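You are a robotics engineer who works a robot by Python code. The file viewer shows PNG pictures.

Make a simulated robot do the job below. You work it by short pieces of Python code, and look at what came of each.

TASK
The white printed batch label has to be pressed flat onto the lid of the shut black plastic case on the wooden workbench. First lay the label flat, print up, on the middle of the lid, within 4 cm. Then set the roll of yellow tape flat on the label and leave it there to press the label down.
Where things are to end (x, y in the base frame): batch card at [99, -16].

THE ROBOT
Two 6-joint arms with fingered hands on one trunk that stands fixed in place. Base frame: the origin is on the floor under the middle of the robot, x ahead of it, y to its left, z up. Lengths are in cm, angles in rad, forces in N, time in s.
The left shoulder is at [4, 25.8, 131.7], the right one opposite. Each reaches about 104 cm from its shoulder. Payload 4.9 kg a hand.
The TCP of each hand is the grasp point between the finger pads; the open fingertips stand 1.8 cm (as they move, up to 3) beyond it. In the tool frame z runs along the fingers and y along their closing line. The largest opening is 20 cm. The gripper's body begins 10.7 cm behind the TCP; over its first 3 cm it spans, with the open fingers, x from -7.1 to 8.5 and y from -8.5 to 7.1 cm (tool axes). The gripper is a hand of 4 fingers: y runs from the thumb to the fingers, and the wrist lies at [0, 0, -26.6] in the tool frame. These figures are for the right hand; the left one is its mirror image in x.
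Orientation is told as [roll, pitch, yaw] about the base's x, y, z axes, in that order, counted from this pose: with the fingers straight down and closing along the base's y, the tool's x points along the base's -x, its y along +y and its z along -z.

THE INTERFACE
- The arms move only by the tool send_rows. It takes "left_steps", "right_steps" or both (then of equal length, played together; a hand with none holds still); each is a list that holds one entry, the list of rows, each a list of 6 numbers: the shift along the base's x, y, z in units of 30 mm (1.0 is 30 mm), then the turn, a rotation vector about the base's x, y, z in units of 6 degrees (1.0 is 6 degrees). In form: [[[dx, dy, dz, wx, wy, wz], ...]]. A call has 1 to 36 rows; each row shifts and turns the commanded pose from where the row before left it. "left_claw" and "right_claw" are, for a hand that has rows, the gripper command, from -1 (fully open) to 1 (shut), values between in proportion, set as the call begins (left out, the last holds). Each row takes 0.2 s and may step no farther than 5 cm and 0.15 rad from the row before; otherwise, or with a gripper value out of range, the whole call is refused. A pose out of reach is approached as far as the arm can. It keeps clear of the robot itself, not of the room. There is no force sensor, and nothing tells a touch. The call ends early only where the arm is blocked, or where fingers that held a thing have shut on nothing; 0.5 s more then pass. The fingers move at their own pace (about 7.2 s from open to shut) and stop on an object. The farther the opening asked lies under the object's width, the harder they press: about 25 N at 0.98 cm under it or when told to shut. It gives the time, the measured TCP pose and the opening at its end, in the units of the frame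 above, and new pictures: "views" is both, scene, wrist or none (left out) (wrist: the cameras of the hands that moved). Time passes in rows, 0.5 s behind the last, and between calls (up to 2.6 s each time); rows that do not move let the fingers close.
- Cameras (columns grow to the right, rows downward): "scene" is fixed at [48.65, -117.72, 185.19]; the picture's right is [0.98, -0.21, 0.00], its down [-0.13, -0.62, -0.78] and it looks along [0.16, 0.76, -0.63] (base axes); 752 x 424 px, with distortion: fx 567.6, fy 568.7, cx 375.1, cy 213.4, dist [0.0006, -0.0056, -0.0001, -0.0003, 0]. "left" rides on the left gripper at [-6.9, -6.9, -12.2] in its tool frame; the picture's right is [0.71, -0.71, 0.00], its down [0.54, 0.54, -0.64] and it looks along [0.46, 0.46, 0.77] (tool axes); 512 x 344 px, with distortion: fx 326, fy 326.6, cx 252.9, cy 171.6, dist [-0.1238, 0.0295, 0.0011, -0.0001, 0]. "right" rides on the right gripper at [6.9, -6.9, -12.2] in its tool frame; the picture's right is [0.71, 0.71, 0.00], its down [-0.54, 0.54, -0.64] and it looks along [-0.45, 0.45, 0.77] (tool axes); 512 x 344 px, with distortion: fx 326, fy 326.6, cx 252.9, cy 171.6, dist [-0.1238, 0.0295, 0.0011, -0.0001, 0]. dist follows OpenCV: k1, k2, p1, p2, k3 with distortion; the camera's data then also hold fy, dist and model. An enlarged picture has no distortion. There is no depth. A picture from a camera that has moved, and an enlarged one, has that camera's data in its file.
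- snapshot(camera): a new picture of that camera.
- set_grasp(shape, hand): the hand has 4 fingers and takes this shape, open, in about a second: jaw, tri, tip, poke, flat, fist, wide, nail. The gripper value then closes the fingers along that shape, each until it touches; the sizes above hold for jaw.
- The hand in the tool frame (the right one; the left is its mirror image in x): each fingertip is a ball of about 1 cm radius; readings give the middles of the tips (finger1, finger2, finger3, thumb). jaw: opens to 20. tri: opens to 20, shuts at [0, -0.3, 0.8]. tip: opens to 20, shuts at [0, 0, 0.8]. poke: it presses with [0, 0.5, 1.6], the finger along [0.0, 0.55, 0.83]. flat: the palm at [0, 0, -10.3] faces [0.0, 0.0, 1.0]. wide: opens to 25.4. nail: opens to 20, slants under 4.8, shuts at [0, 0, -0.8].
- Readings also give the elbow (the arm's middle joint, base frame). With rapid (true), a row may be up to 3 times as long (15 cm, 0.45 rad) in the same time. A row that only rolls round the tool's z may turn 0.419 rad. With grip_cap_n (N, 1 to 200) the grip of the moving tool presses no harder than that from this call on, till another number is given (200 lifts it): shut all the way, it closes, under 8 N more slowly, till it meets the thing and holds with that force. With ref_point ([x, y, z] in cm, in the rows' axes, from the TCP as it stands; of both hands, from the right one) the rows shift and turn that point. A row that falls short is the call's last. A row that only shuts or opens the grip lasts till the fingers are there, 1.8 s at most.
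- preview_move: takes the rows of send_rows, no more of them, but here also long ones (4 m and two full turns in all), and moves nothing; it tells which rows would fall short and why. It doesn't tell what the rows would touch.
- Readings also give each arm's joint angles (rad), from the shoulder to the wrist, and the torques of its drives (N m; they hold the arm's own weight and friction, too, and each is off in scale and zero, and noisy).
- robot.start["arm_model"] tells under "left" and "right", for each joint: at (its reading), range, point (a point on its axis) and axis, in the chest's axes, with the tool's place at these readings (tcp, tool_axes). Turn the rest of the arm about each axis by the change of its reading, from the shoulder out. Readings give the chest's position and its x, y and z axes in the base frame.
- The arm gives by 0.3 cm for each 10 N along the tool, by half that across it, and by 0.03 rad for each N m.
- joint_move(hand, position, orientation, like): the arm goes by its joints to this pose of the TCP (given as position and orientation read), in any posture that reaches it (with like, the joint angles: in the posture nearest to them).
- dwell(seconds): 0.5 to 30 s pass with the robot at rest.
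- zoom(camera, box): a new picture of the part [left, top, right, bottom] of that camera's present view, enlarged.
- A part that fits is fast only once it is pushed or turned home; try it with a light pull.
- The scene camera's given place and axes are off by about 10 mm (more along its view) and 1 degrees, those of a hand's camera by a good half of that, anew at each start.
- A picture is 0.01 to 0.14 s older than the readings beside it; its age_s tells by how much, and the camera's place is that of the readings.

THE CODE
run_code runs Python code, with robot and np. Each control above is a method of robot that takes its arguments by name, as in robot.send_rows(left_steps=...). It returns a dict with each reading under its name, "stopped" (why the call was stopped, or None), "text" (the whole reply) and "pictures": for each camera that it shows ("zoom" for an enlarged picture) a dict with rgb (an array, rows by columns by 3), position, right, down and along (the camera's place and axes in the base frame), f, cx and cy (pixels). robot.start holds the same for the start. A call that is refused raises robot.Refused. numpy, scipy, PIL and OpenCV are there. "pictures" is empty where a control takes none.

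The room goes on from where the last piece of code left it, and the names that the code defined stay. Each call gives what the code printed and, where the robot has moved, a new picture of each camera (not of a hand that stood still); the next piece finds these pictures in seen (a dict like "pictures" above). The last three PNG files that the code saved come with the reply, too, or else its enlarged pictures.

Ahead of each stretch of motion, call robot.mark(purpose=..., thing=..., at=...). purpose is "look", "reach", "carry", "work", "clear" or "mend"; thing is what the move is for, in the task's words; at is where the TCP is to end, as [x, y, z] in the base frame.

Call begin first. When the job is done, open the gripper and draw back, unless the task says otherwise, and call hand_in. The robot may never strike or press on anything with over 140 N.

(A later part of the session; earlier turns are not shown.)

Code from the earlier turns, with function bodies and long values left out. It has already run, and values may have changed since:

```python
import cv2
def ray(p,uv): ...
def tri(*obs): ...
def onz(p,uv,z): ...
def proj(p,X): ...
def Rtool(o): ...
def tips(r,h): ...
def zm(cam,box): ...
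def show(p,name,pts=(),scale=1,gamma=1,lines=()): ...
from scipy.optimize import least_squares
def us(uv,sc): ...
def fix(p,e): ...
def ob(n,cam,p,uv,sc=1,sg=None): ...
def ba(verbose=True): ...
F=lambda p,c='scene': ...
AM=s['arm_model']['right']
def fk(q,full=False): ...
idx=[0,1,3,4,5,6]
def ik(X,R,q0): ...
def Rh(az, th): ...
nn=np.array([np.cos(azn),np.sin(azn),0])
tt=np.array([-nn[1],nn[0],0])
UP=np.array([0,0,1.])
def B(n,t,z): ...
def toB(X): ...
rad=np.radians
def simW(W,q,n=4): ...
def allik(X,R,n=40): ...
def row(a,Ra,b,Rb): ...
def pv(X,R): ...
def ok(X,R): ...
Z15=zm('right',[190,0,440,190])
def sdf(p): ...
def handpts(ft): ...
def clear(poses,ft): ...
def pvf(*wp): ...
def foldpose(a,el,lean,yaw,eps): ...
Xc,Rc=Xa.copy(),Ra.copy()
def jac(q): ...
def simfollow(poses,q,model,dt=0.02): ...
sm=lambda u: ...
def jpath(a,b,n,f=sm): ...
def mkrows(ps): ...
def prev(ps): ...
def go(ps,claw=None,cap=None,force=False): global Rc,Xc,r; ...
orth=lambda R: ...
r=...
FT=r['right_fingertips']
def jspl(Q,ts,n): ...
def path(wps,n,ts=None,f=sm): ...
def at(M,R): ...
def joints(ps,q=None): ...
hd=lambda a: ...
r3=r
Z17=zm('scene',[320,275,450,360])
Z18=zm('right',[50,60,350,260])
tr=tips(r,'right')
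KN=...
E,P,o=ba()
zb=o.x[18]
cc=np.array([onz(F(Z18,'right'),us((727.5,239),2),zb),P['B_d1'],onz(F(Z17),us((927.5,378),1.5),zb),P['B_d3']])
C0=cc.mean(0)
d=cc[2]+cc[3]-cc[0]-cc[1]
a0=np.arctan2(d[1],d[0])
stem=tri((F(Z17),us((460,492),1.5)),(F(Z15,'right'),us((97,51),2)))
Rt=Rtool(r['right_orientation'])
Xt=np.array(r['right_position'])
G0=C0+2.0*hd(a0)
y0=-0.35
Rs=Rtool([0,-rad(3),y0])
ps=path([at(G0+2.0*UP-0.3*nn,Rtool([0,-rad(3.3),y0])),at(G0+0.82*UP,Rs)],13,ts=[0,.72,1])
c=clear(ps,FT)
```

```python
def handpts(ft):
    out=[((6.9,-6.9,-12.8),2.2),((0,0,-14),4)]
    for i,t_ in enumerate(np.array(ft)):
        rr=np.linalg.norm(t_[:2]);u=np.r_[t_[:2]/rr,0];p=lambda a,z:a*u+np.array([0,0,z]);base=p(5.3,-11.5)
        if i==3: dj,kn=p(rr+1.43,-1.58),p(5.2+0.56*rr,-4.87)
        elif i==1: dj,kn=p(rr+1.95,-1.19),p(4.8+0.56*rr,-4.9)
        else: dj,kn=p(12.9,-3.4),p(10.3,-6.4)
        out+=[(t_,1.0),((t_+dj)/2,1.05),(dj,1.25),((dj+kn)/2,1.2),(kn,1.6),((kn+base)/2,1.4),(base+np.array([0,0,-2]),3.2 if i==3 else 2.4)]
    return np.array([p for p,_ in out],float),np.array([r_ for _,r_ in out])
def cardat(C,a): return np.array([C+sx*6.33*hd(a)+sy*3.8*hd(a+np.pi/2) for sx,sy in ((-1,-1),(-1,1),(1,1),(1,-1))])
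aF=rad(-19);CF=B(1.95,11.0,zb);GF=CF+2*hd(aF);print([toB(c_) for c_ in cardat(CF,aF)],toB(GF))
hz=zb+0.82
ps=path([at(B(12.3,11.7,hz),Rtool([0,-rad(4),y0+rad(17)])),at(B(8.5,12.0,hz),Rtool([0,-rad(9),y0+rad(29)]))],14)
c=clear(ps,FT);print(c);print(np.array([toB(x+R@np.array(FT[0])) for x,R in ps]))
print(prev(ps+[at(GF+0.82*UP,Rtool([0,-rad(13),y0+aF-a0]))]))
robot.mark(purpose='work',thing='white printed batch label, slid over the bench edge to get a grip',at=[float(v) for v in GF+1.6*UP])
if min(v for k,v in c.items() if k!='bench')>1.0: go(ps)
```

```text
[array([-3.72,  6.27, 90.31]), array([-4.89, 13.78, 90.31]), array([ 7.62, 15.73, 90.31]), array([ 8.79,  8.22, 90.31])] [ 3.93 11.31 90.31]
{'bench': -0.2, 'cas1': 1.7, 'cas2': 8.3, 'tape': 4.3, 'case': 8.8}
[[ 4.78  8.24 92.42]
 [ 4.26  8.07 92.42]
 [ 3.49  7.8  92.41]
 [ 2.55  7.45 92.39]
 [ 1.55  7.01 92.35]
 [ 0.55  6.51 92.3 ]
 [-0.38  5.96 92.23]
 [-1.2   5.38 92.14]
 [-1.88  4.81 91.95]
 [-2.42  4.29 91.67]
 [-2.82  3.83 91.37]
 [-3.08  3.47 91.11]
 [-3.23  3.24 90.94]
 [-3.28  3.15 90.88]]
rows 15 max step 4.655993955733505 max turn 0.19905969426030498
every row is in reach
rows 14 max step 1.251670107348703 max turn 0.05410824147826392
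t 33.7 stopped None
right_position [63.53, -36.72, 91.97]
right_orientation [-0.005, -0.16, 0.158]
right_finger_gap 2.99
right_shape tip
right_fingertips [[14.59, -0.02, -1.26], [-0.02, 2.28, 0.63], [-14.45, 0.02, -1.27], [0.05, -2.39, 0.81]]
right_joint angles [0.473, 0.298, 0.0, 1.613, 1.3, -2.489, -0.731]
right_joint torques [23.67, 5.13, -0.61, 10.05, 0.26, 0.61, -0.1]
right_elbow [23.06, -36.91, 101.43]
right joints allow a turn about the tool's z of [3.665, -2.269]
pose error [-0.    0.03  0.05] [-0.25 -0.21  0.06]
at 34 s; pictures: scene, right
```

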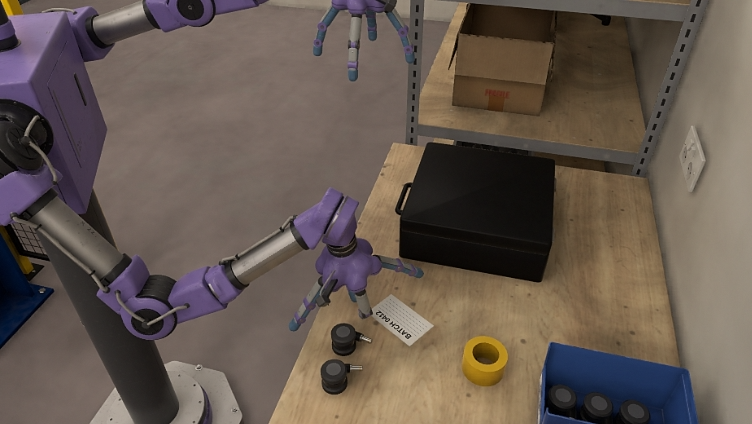

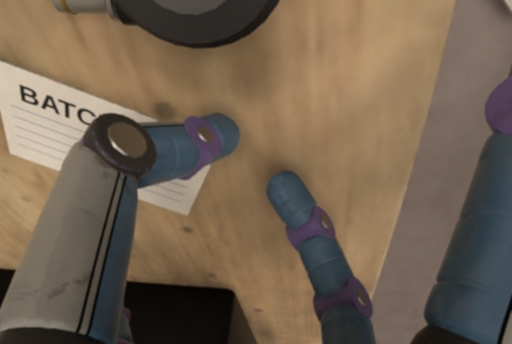

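```python
r4=r
Z19=zm('scene',[320,275,450,360]);Z20=zm('right',[0,40,340,260]);Z21=zm('right',[180,90,340,240])
show(F(Z19),'a.png',list(cc)+list(tips(r,'right')),1.5);show(F(Z20,'right'),'b.png',list(cc)+list(tips(r,'right')),2);show(F(Z21,'right'),'c.png',[],2,0.7)
print(tips(r,'right'),fk(r['right_joint angles'])[0],fk(r3['right_joint angles'])[0],r3['right_position'],fk([0.841, 0.283, 0.0, 1.009, 1.012, -2.281, -0.55])[0])
```

```text
[[ 49.11 -39.03  90.89]
 [ 63.29 -34.45  91.34]
 [ 77.41 -34.48  95.53]
 [ 63.98 -39.07  91.17]] [ 63.61 -36.7   91.97] [ 65.34 -37.94  93.46] [65.32, -37.96, 93.51] [ 72.67 -43.45  92.11]
at 34 s; pictures: a.png, b.png, c.png
```

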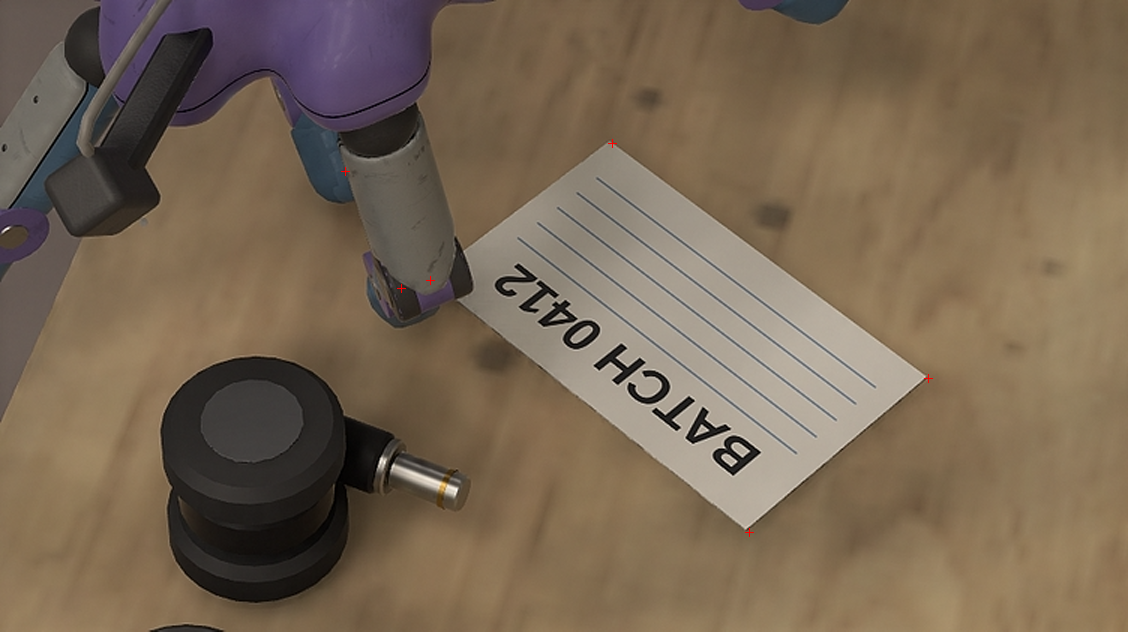

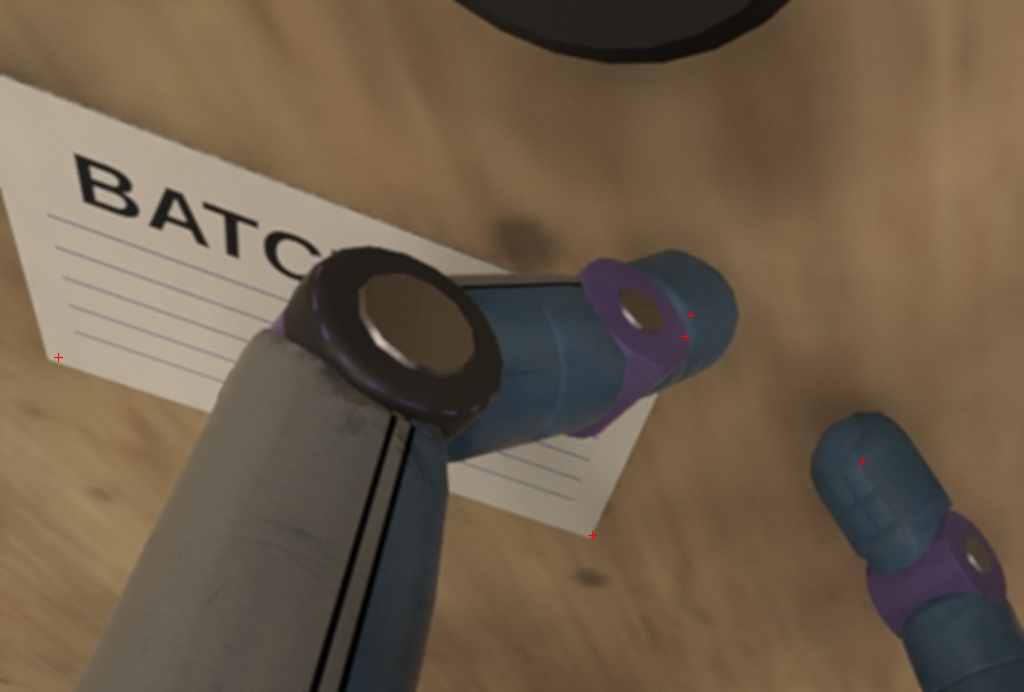

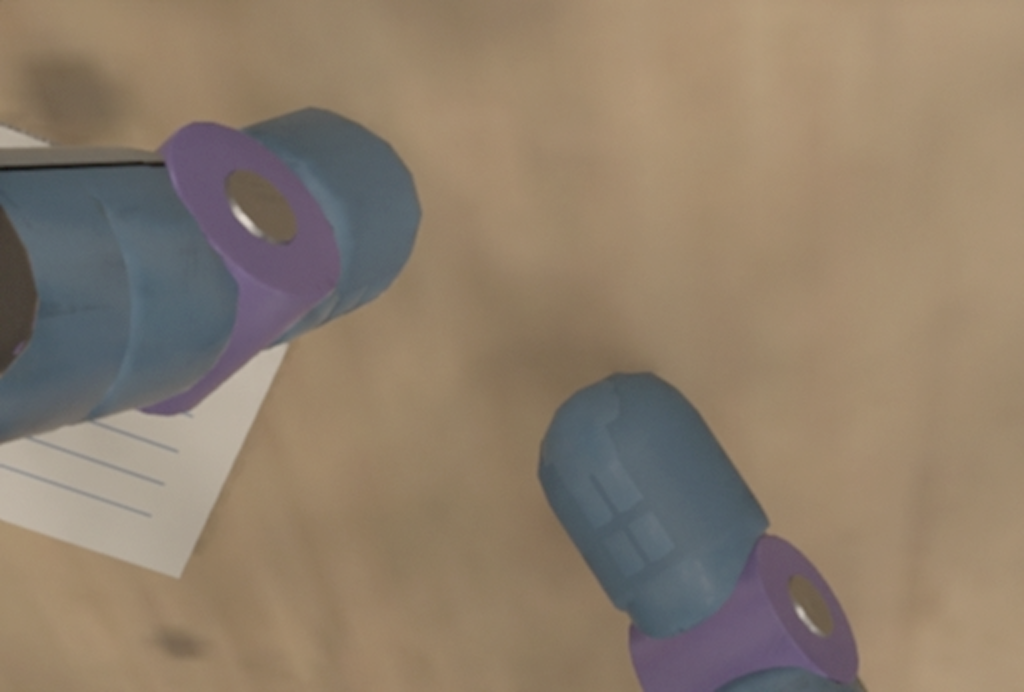

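```python
free=[([0.309,1.901,0,2.096,-1.834,2.068,1.785],[12.33,16.35,0,-4.98,0.12,0.49,0.0]),
([-0.176,2.196,0,2.337,1.264,-0.951,0.29],[15.15,13.01,0,-4.89,-0.6,0.15,0.01]),
([-0.503,2.581,0,2.068,1.576,-0.469,0.009],[22.2,7.77,0,-5.9,-0.27,0.4,-0.07]),
([0.7,1.613,0,1.452,1.908,-1.491,-0.93],[11.93,19.52,0,1.97,0.15,1.56,-0.06]),
([0.26,1.276,0,1.698,1.597,-1.318,-0.656],[18.64,20.14,0,3.97,0.01,1.2,-0.06]),
([0.492,0.272,0,1.623,1.138,-2.431,-0.353],[25.94,5.9,0,11.18,-0.02,0.55,-0.07])]
def greg(q):
    T=np.eye(4);ax=[];pt=[]
    for i in idx:
        a=np.array(AM['axis'][i]);a=a/np.linalg.norm(a);p=np.array(AM['point'][i])
        ax.append(T[:3,:3]@a);pt.append(T[:3,:3]@p+T[:3,3])
        R=cv2.Rodrigues(a*(q[i]-AM['at'][i]))[0];M=np.eye(4);M[:3,:3]=R;M[:3,3]=p-R@p;T=T@M
    X=T[:3,:3]@np.array(AM['tcp'])+T[:3,3];cols=[]
    for p,k in [(pt[2],2),(pt[4],3),(X,6)]:
        cols.append([np.cross(ax[j],(p-pt[j])/100)[2] if j<k else 0 for j in range(6)])
    return np.array(cols).T
sg=np.array([.8,.6,.4,.08,.08,.05])
A=np.vstack([greg(q)/sg[:,None] for q,t in free]);b=np.concatenate([np.array(t)[idx]/sg for q,t in free])
gp=np.linalg.lstsq(A,b,rcond=None)[0];print(gp);res=(b-A@gp).reshape(-1,6)*sg;print(res);off=res.mean(0)
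def force(q,t):
    d=np.array(t)[idx]-greg(q)@gp-off;J=jac(q)[0][:3]
    return np.linalg.lstsq(J.T/sg[:,None],-d/sg,rcond=None)[0],d
for q,t in free: print('free',force(q,t)[0])
print(force([0.841,0.283,0,1.009,1.012,-2.281,-0.55],[30.0,4.1,0,10.01,0.07,0.68,-0.03]))
print(force(r['right_joint angles'],r['right_joint torques']))
```

```text
[30.28 24.99  7.39]
[[ 1.01  0.27  0.31  0.12  0.49  0.  ]
 [ 0.45  0.47  0.25  0.36  0.48  0.01]
 [ 1.71 -0.9   1.19  0.1   0.37 -0.07]
 [-0.25 -0.57  0.58  0.2   0.27 -0.06]
 [ 1.14 -0.92  0.11  0.15  0.17 -0.06]
 [ 1.51  0.16 -0.4   0.1   0.42 -0.07]]
free [ 0.7   0.6  -0.62]
free [-0.36 -0.06  1.47]
free [ 1.24 -0.38 -1.33]
free [-0.59 -0.04  1.02]
free [0.29 0.17 0.84]
free [-1.31  0.51  1.22]
(array([-2.28,  0.61,  6.37]), array([-1.57, -1.47, -2.83, -0.08,  0.27,  0.01]))
(array([-1.1 , -0.28,  4.3 ]), array([-1.3 , -0.83, -1.81,  0.06,  0.07, -0.06]))
at 34 s; pictures: none, as the robot has not moved
```

```python
cc=cc-0.05*nn;C0=cc.mean(0)
ab=a0+rad(45);G1=cc[2]-(2.45-0.6)*hd(ab);y1=ab;R1=Rtool([0,-rad(1.5),y1]);print(G1,toB(G1),y1)
Mn=Xc+0.8*Rc[:,2]
ps=path([at(Mn+1.3*UP+0.3*nn,Rtool([0,-rad(8),0.14])),at((Mn+G1)/2+2.8*UP,Rtool([0,-rad(4),-0.08])),at(G1+2.1*UP-0.2*nn,R1),at(G1+0.4*UP,R1)],19,ts=[0,.1,.48,.86,1])
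c=clear(ps,FT);print(c);print(joints(ps)[::3])
robot.mark(purpose='mend',thing='white printed batch label, which slipped from under the fingertips',at=[float(v) for v in ps[-1][0]])
if min(v for k,v in c.items() if k!='bench')>1.0 and go(ps):
    f=force(r['right_joint angles'],r['right_joint torques'])[0];print('force',f)
    if 10<f[2]<32:
        robot.mark(purpose='work',thing='white printed batch label, slid over the bench edge to get a grip',at=[float(v) for v in B(6,13,zb+1.2)])
        go(path([at(G1+0.4*UP-3.2*nn+0.3*tt,Rtool([0,-rad(1.5),y1+rad(6)]))],8))
        print('force',force(r['right_joint angles'],r['right_joint torques'])[0])
Z22=zm('scene',[340,275,470,360]);Z23=zm('right',[140,20,460,240])
show(F(Z22),'a.png',list(cc),1.5);show(F(Z23,'right'),'b.png',list(cc),2)
```

```text
[ 76.24 -44.58  90.31] [23.29 10.94 90.31] -0.23881365878641847
{'bench': -0.6, 'cas1': 1.7, 'cas2': 8.4, 'tape': 5.3, 'case': 8.8}
[[ 0.48  0.3   1.61  1.32 -2.5  -0.72  0.  ]
 [ 0.51  0.3   1.59  1.37 -2.58 -0.64  0.  ]
 [ 0.62  0.29  1.44  1.32 -2.58 -0.59  0.  ]
 [ 0.79  0.28  1.17  1.15 -2.44 -0.63  0.  ]
 [ 0.98  0.27  0.8   0.93 -2.21 -0.76  0.  ]
 [ 1.04  0.27  0.67  0.85 -2.1  -0.83  0.  ]
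 [ 1.04  0.27  0.65  0.83 -2.06 -0.85  0.  ]]
rows 19 max step 1.8897006569177544 max turn 0.05425324456516614
t 38.1 stopped None
right_position [76.33, -44.46, 92.08]
right_orientation [0.009, -0.031, -0.239]
right_finger_gap 3.0
right_shape tip
right_fingertips [[14.59, -0.02, -1.26], [0.09, 2.42, 0.66], [-14.56, 0.0, -1.31], [0.03, -2.55, 0.81]]
right_joint angles [1.042, 0.267, 0.0, 0.651, 0.84, -2.065, -0.846]
right_joint torques [29.63, 4.14, -0.09, 9.39, -0.27, 0.3, 0.04]
right_elbow [36.63, -35.84, 116.2]
right joints allow a turn about the tool's z of [3.84, -2.094]
pose error [0.12 0.12 0.57] [ 0.44 -0.39  0.  ]
force [-0.59  1.68  8.41]
at 38 s; pictures: scene, right, a.png, b.png
```

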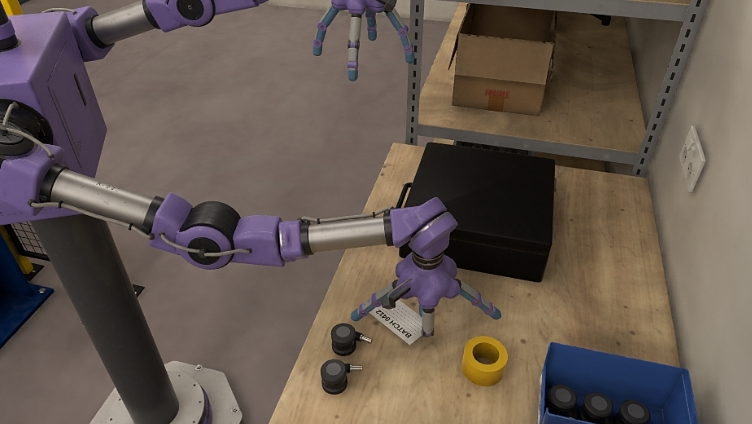

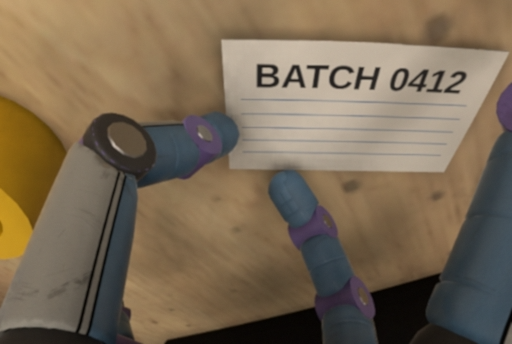

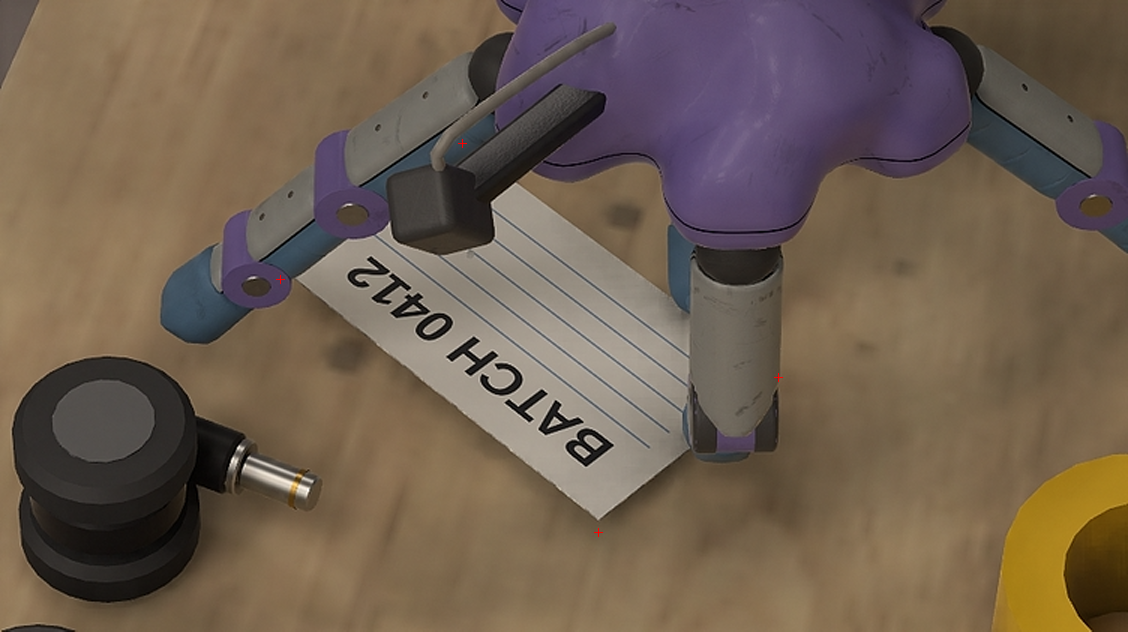

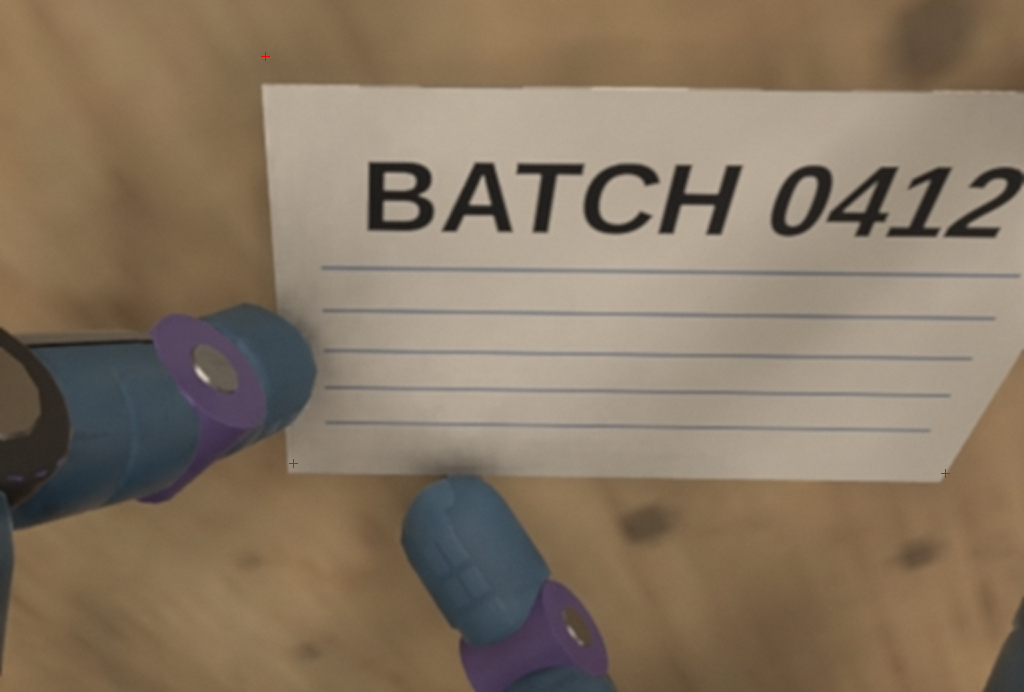

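```python
robot.mark(purpose='work',thing='white printed batch label, slid over the bench edge to get a grip',at=[float(v) for v in B(6,13,zb+1.2)])
go(path([at(G1+0.35*UP-3.2*nn+0.2*tt,Rtool([0,-rad(1.5),y1+rad(5)]))],9))
print('force',force(r['right_joint angles'],r['right_joint torques'])[0])
Z22=zm('scene',[330,270,460,355]);Z23=zm('right',[160,0,512,240])
show(F(Z22),'a.png',list(cc),1.5);show(F(Z23,'right'),'b.png',list(cc),2)
```

```text
rows 9 max step 0.5321346117774444 max turn 0.014484556892408334
t 40.4 stopped None
right_position [73.77, -43.01, 92.05]
right_orientation [0.008, -0.033, -0.151]
right_finger_gap 3.0
right_shape tip
right_fingertips [[14.59, -0.02, -1.26], [0.06, 2.28, 0.69], [-14.56, 0.0, -1.31], [0.03, -2.55, 0.81]]
right_joint angles [0.902, 0.271, 0.0, 0.902, 0.981, -2.239, -0.787]
right_joint torques [25.43, 1.59, -0.06, 7.35, 0.54, 0.18, -0.05]
right_elbow [34.16, -35.9, 112.11]
right joints allow a turn about the tool's z of [3.665, -2.094]
pose error [ 0.29 -0.1   0.59] [ 0.39 -0.46  0.04]
force [ 2.3  -2.04 11.39]
at 40 s; pictures: scene, right, a.png, b.png
```

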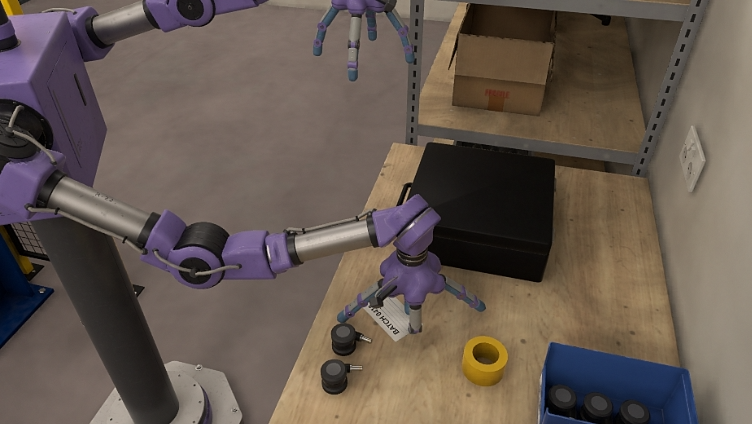

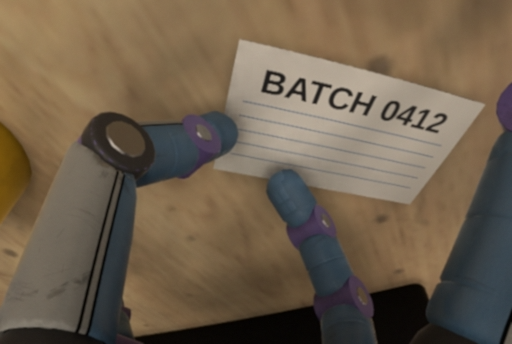

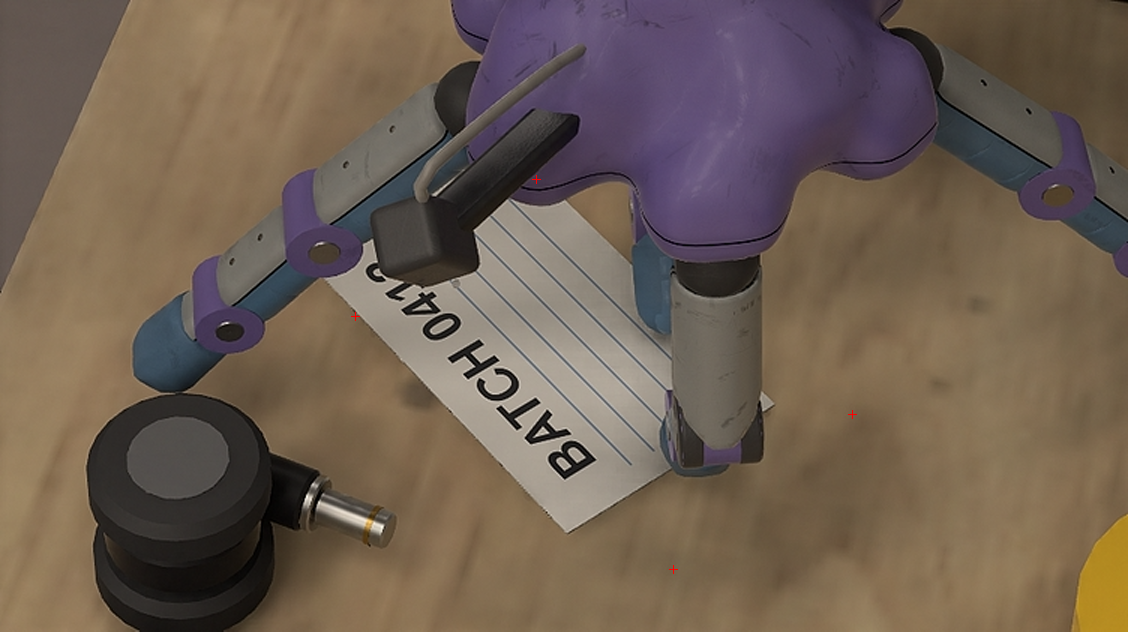

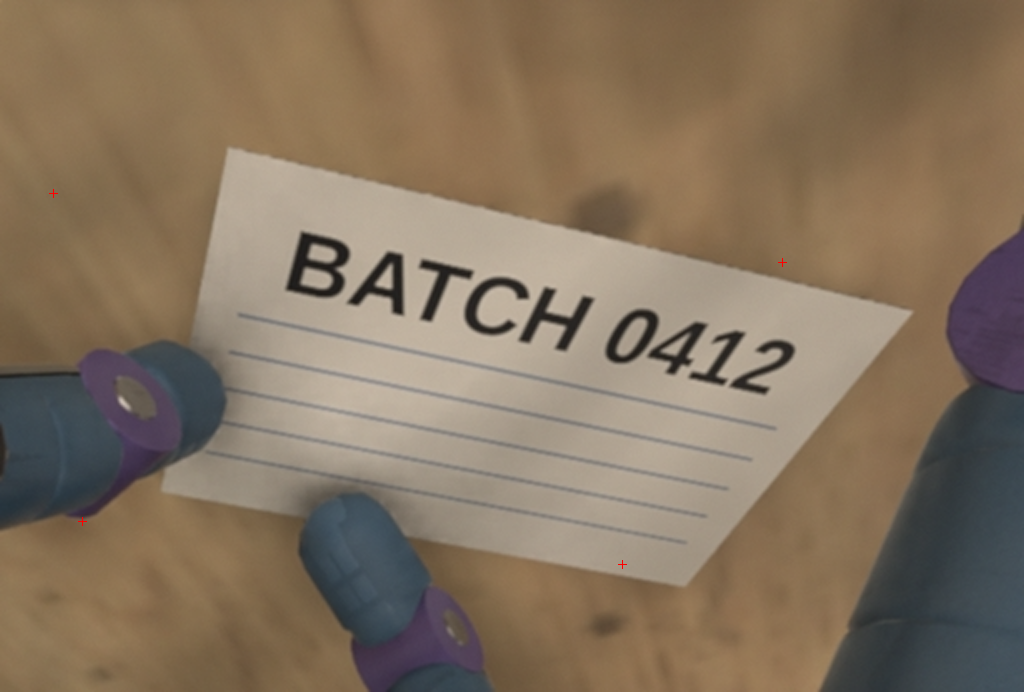

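```python
def cardfit(obs,z=None):
    # obs: list of (corner index, world point)
    def f(v): K=cardat(np.array([v[0],v[1],0]),v[2]);return np.concatenate([(K[i]-X)[:2] for i,X in obs])
    m=np.mean([X for i,X in obs],0);o_=least_squares(f,[m[0],m[1],-0.7]);return np.array([o_.x[0],o_.x[1],m[2]]),o_.x[2],np.abs(o_.fun).max()
def incard(C,a):
    print('card',C,toB(C),'az',round(np.degrees(a),1),'corners',[toB(c_)[:2] for c_ in cardat(C,a)])
    for nm,X in zip(('finger2','thumb'),tips(r,'right')[[1,3]]): print(nm,'along',round((X-C)@hd(a),2),'across',round((X-C)@hd(a+np.pi/2),2),toB(X))
w=[(i,onz(F(Z23,'right'),us(uv,2),zb)) for i,uv in enumerate([(913,311),(686,586.5),(161,491),(228,147)])];print(w)
print(onz(F(Z22),us((568,533),1.5),zb),onz(F(Z22),us((775,405),1.5),zb),tri((F(Z22),us((568,533),1.5)),(F(Z23,'right'),us((228,147),2))))
C1,a1,e=cardfit(w);print(e);incard(C1,a1)
```

```text
[(0, array([ 64.1 , -35.47,  90.31])), (1, array([ 71.06, -32.41,  90.31])), (2, array([ 76.16, -44.07,  90.31])), (3, array([ 69.18, -47.12,  90.31]))]
[ 69.09 -47.2   90.31] [ 76.   -44.19  90.31] (array([ 69.16, -47.11,  90.21]), [0.05, 0.05])
0.031546194388020865
card [ 70.12 -39.77  90.31] [15.64 12.34 90.31] az -66.4 corners [array([ 8.32, 13.31]), array([13.05, 19.25]), array([22.96, 11.37]), array([18.22,  5.42])]
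finger2 along 2.48 across 3.23 [19.59 13.32 91.38]
thumb along 6.58 across 0.68 [21.21  8.78 91.22]
at 40 s; pictures: none, as the robot has not moved
```

```python
TH=np.array([0,-2.49,0.8])
def atth(n,t,yaw,lean,h=0.35): R=Rtool([0,-rad(lean),yaw]);return (B(n,t,zb+h)-R@TH,R)
print('thumb cmd',toB(Xc+Rc@TH));yc=y1+rad(5)
wp=[atth(18.0,11.2,yc+rad(11),1.5),atth(14.5,12.2,yc+rad(22),2),atth(8.3,11.4,yc+rad(39),5)]
ps=path(wp,20);print(clear(ps,FT),prev(ps));print(joints(ps)[::3]);print(np.array([toB(x+R@np.array(FT[0])) for x,R in ps])[::2])
ps=path(wp[:2],14);c=clear(ps,FT);print(c)
if min(v for k,v in c.items() if k!='bench')>0.7:
    go(ps);print('force',force(r['right_joint angles'],r['right_joint torques'])[0])
    Z22=zm('scene',[300,260,430,345]);Z23=zm('right',[160,0,512,240])
    show(F(Z22),'a.png',[],1.5);show(F(Z23,'right'),'b.png',[],2)
```

```text
thumb cmd [20.91  8.79 90.66]
rows 20 max step 1.0613135930311526 max turn 0.05067619622269945
{'bench': -0.7, 'cas1': 1.3, 'cas2': 8.7, 'tape': 7.4, 'case': 4.3} every row is in reach
[[ 0.89  0.27  0.91  0.98 -2.24 -0.79  0.  ]
 [ 0.86  0.25  0.97  1.   -2.28 -0.8   0.  ]
 [ 0.8   0.23  1.07  1.06 -2.36 -0.84  0.  ]
 [ 0.72  0.22  1.22  1.15 -2.47 -0.87  0.  ]
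 [ 0.63  0.22  1.38  1.26 -2.58 -0.9   0.  ]
 [ 0.54  0.24  1.52  1.38 -2.65 -0.92  0.  ]
 [ 0.49  0.27  1.59  1.44 -2.67 -0.94  0.  ]]
[[ 6.22  6.32 92.34]
 [ 5.82  6.34 92.34]
 [ 5.08  6.29 92.34]
 [ 4.15  5.99 92.34]
 [ 3.04  5.39 92.3 ]
 [ 1.85  4.41 92.21]
 [ 0.75  3.17 92.05]
 [-0.27  1.96 91.81]
 [-1.06  0.92 91.59]
 [-1.49  0.28 91.46]]
{'bench': -0.7, 'cas1': 1.3, 'cas2': 10.0, 'tape': 7.4, 'case': 5.7}
rows 14 max step 0.8109270309330867 max turn 0.040879105013160666
t 43.7 stopped None
right_position [68.73, -36.94, 92.16]
right_orientation [0.004, -0.039, 0.233]
right_finger_gap 2.98
right_shape tip
right_fingertips [[14.59, -0.02, -1.26], [0.2, 2.63, 0.82], [-14.56, 0.0, -1.31], [0.03, -2.55, 0.81]]
right_joint angles [0.702, 0.222, 0.0, 1.267, 1.203, -2.522, -0.869]
right_joint torques [20.58, 1.93, 0.54, 6.12, 0.27, 0.05, 0.0]
right_elbow [29.73, -34.03, 105.62]
right joints allow a turn about the tool's z of [3.84, -2.094]
pose error [0.28 0.   0.7 ] [ 0.28 -0.18  0.04]
force [ 2.81 -0.79 14.36]
at 44 s; pictures: scene, right, a.png, b.png
```

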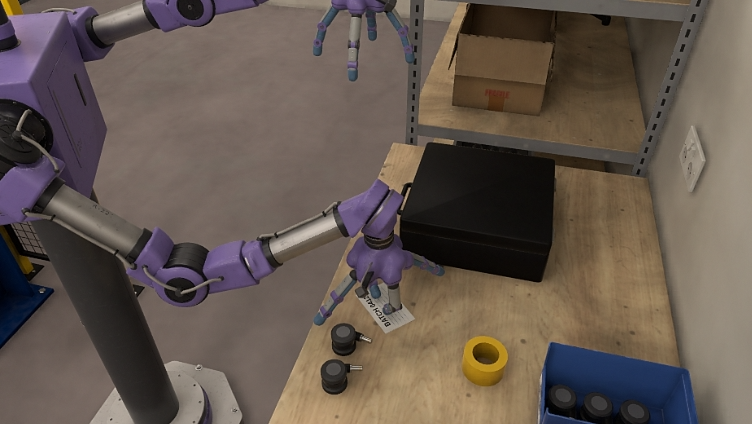

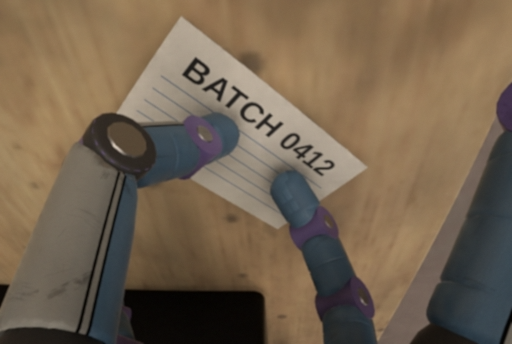

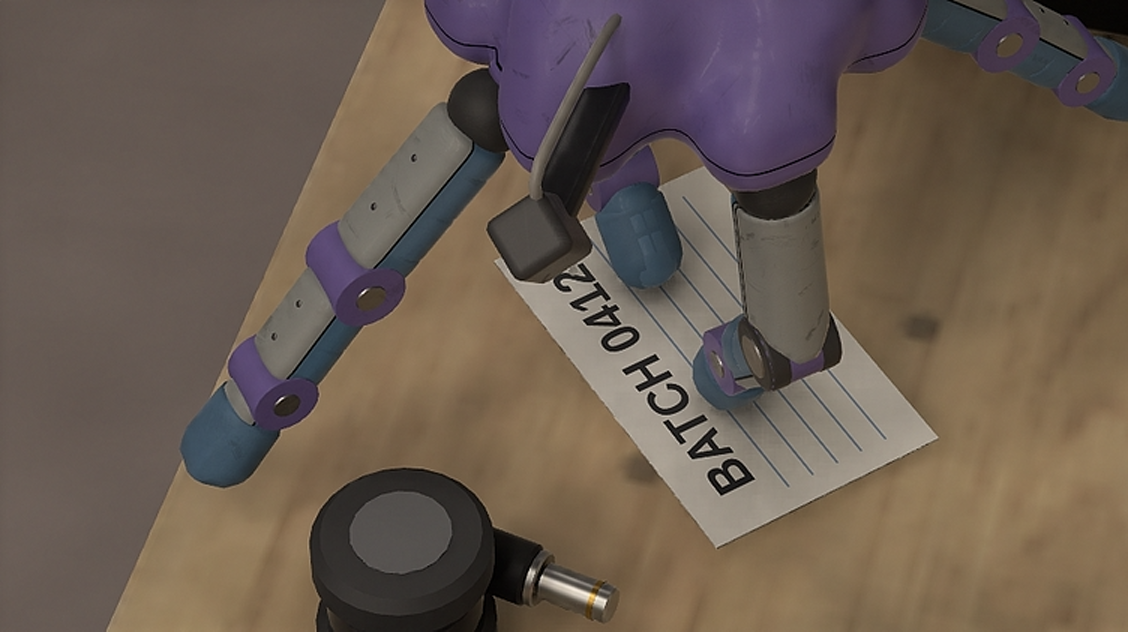

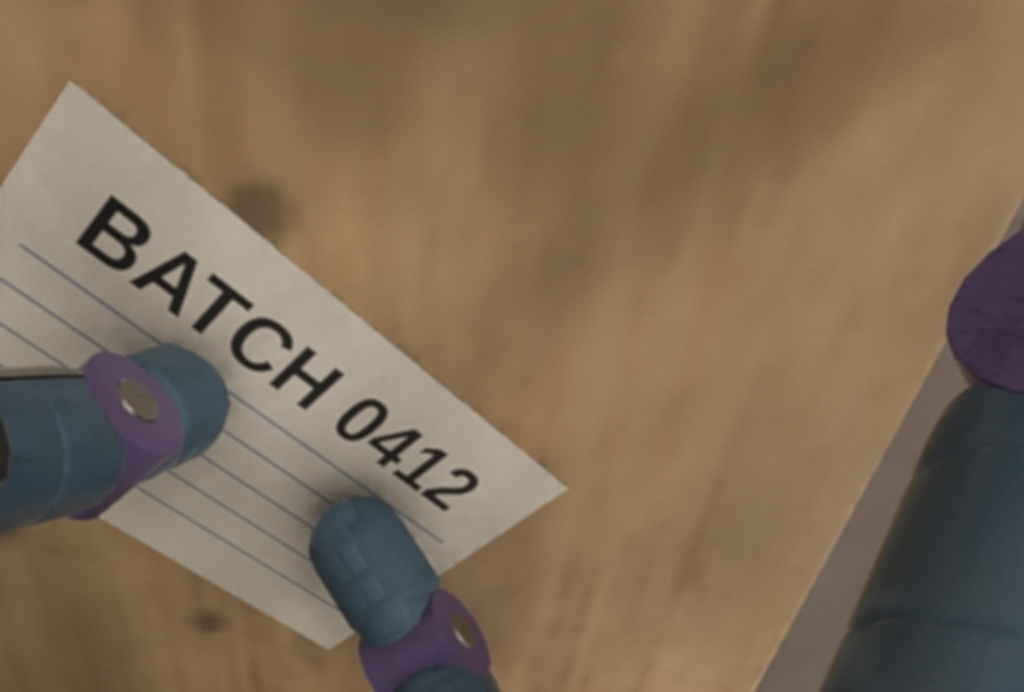

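```python
w=[(i,onz(F(Z23,'right'),us(uv,2),zb)) for i,uv in [(0,(568,489)),(1,(329,650)),(3,(70,80))]]+[(i,onz(F(Z22),us(uv,1.5),zb)) for i,uv in [(0,(495,260)),(2,(938,437)),(3,(718,548))]];print(w)
C2,a2,e=cardfit(w);print(e);incard(C2,a2)
print(tri((F(Z22),us((718,548),1.5)),(F(Z23,'right'),us((70,80),2))),tri((F(Z22),us((495,260),1.5)),(F(Z23,'right'),us((568,489),2))))
for Cx,ax_ in ((C1,a1),(C2,a2)): print('old thumb contact',toB(Cx+6.33*hd(ax_)+0.68*hd(ax_+np.pi/2)))
Za=zm('right',[160,10,246,68]);Zb=zm('right',[260,130,380,210]);Zc=zm('scene',[350,290,420,340])
show(Za,'a.png',[],2);show(Zb,'b.png',[],2);show(Zc,'c.png',[],1.5)
```

```text
[(0, array([ 63.71, -32.68,  90.31])), (1, array([ 70.97, -30.3 ,  90.31])), (3, array([ 67.67, -44.82,  90.31])), (0, array([ 63.67, -32.65,  90.31])), (2, array([ 74.77, -42.3 ,  90.31])), (3, array([ 67.61, -44.74,  90.31]))]
0.09772381139892161
card [ 69.27 -37.52  90.31] [13.83 13.93 90.31] az -71.9 corners [array([ 6.64, 15.59]), array([11.92, 21.06]), array([21.02, 12.26]), array([15.74,  6.79])]
finger2 along -3.36 across -0.28 [11.22 16.06 91.34]
thumb along 1.82 across -0.54 [14.76 12.27 91.34]
(array([ 67.6 , -44.84,  90.45]), [0.02, 0.02]) (array([ 63.75, -32.18,  89.79]), [0.0, 0.0])
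old thumb contact [21.01  8.93 90.31]
old thumb contact [18.85 10.01 90.31]
at 44 s; pictures: a.png, b.png, c.png
```

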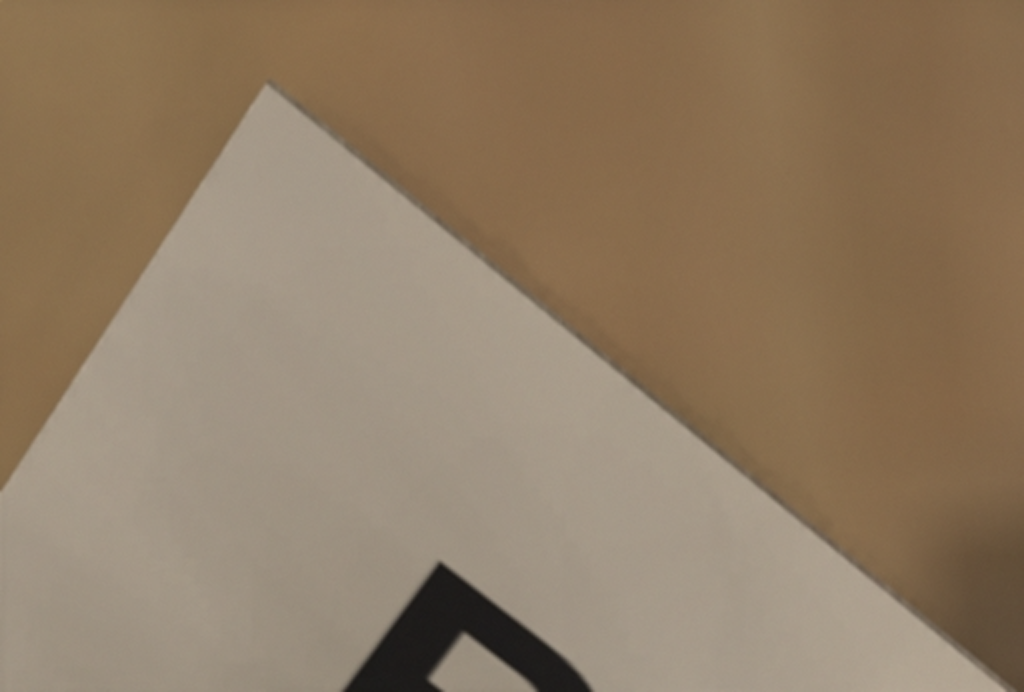

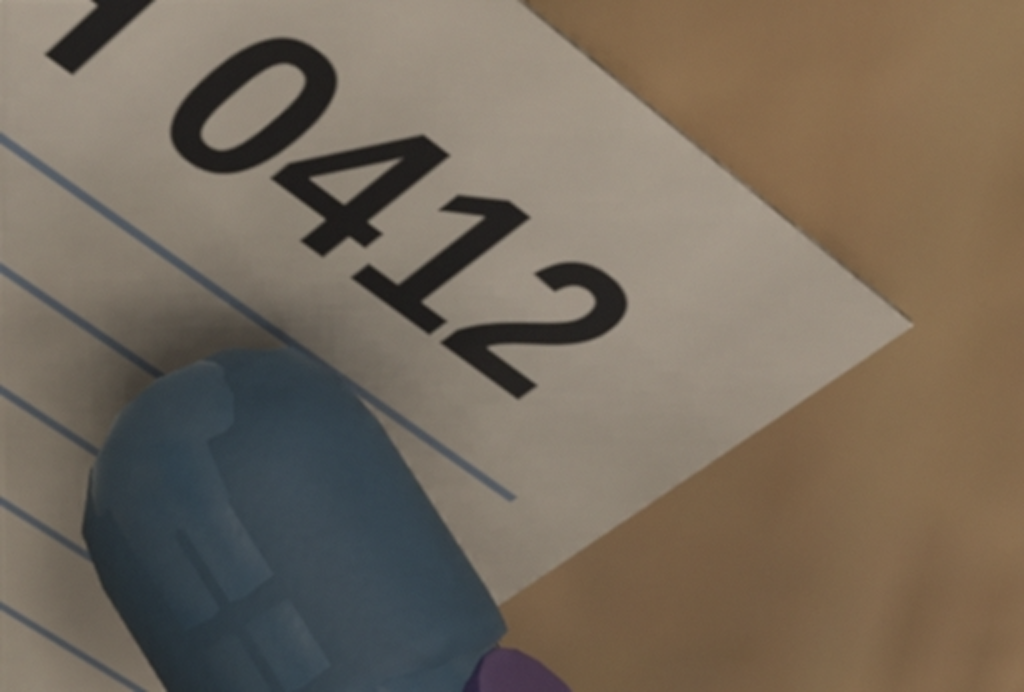

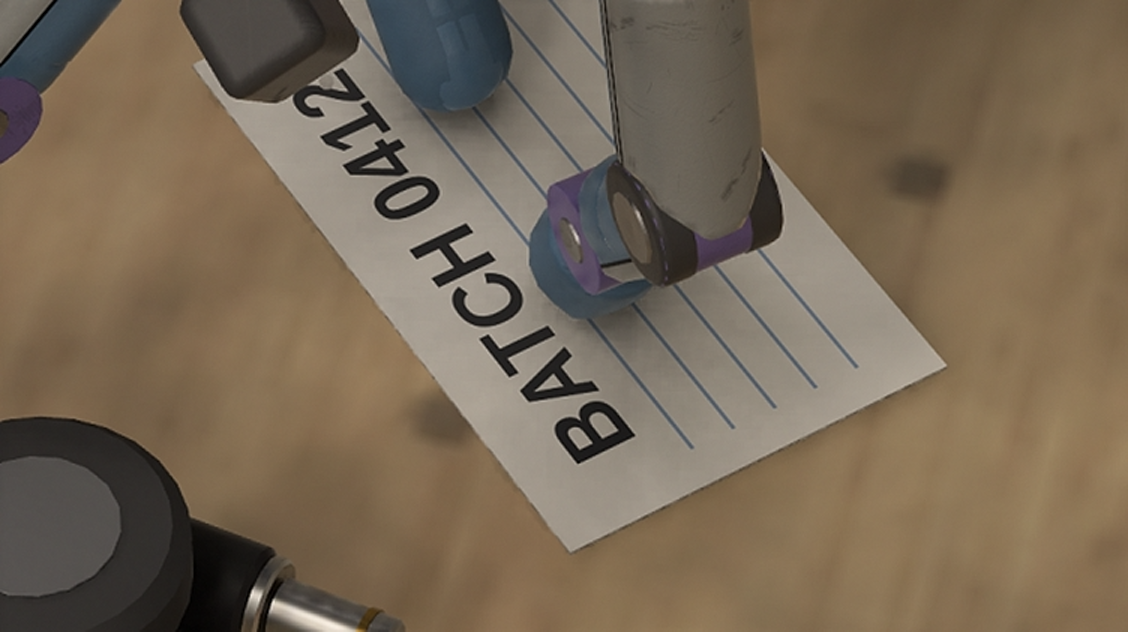

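```python
def pusher(C,a,lean=1.5,h=0.45,al=1.0,gap=0.28):
    return at(np.r_[C[:2],zb]+al*hd(a)+(3.8+gap)*hd(a+np.pi/2)+h*UP,Rtool([0,-rad(lean),a+np.pi/2]))
def arc(C,a,L,da,gam,n=40):
    out=[];C=C.copy()
    for k in range(n):
        am=a+da*(k+.5)/n;C=C+L/n*hd(am-np.pi/2-gam);out.append((C.copy(),a+da*(k+1)/n))
    return out
up=(Xc+1.6*UP,Rc);hov=pusher(C2,a2,h=1.9,gap=0.8);dn=pusher(C2,a2,gap=0.8)
p1=path([up,hov,dn],14,ts=[0,.22,.8,1])
A1=arc(C2,a2,4.0,rad(-22),rad(8));A1=[(C2,a2)]+A1
p2=[]
for u in np.linspace(0,1,14)[1:]:
    s_=(0.5*u+0.5*sm(u))*4.7-0.7
    p2.append(pusher(C2,a2,gap=0.1-s_) if s_<0 else pusher(*A1[int(round(s_/4*40))],gap=0.1))
c=clear(p1+p2,FT);print(c,toB(A1[-1][0]),np.degrees(A1[-1][1]));print(joints(p1+p2)[::4])
robot.mark(purpose='mend',thing='white printed batch label, which slipped from under the fingertips; push it by its edge',at=[float(v) for v in p2[-1][0]])
def look(sb=[290,255,420,340],rb=[130,0,482,240]):
    global Zs,Zr
    print('force',force(r['right_joint angles'],r['right_joint torques'])[0])
    Zs=zm('scene',sb);Zr=zm('right',rb);show(F(Zs),'a.png',[],1.5);show(F(Zr,'right'),'b.png',[],2)
if min(v for k,v in c.items() if k!='bench')>0.7:
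    go(p1+p2);look()
```

```text
{'bench': -0.6, 'cas1': 0.4, 'cas2': 9.3, 'tape': 10.7, 'case': 2.3} [10.29 12.12 90.31] -93.9270750071192
[[ 0.69  0.22  1.27  1.19 -2.51 -0.87  0.  ]
 [ 0.71  0.22  1.27  1.23 -2.57 -0.83  0.  ]
 [ 0.87  0.19  1.    1.01 -2.35 -1.11  0.  ]
 [ 0.88  0.18  0.96  0.97 -2.29 -1.16  0.  ]
 [ 0.85  0.19  1.01  1.   -2.32 -1.11  0.  ]
 [ 0.79  0.22  1.1   1.07 -2.39 -0.9   0.  ]
 [ 0.74  0.23  1.19  1.14 -2.46 -0.69  0.  ]]
at 44 s; pictures: none, as the robot has not moved
```

```python
def pusher(C,a,lean=1.5,h=0.45,al=0.7,gap=0.28,dy=0):
    return at(np.r_[C[:2],zb]+al*hd(a)+(3.8+gap)*hd(a+np.pi/2)+h*UP,Rtool([0,-rad(lean),a+np.pi/2+rad(dy)]))
hov=pusher(C2,a2,h=1.9,gap=1.0,dy=-7);dn=pusher(C2,a2,gap=1.0,dy=-7)
p1=path([up,hov,dn],14,ts=[0,.22,.8,1])
A1=[(C2,a2)]+arc(C2,a2,4.0,rad(-22),rad(8),400)
p2=[]
for u in np.linspace(0,1,15)[1:]:
    s_=(0.5*u+0.5*sm(u))*4.9-0.9;dy=-7*np.clip(1-s_/2,0,1)
    p2.append(pusher(C2,a2,gap=0.1-s_,dy=dy) if s_<0 else pusher(*A1[int(round(s_/4*400))],gap=0.1,dy=dy))
c=clear(p1+p2,FT);print(c)
if min(v for k,v in c.items() if k!='bench')>0.9:
    go(p1+p2);look()
```

```text
{'bench': -0.6, 'cas1': 2.2, 'cas2': 10.0, 'tape': 11.2, 'case': 3.3}
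rows 28 max step 1.4849546741733644 max turn 0.03944444109507177
t 49.6 stopped None
right_position [69.34, -38.45, 91.95]
right_orientation [0.002, -0.032, -0.07]
right_finger_gap 3.01
right_shape tip
right_fingertips [[14.59, -0.02, -1.26], [0.02, 2.5, 0.86], [-14.56, 0.0, -1.31], [0.03, -2.55, 0.81]]
right_joint angles [0.726, 0.234, 0.0, 1.218, 1.159, -2.48, -0.618]
right_joint torques [24.9, 4.96, -0.1, 8.7, -0.23, -0.2, 0.02]
right_elbow [30.4, -34.7, 106.74]
right joints allow a turn about the tool's z of [3.491, -2.269]
pose error [ 0.22 -0.03  0.39] [ 0.09 -0.34 -0.08]
force [2.02 1.44 8.01]
at 50 s; pictures: scene, right, a.png, b.png
```

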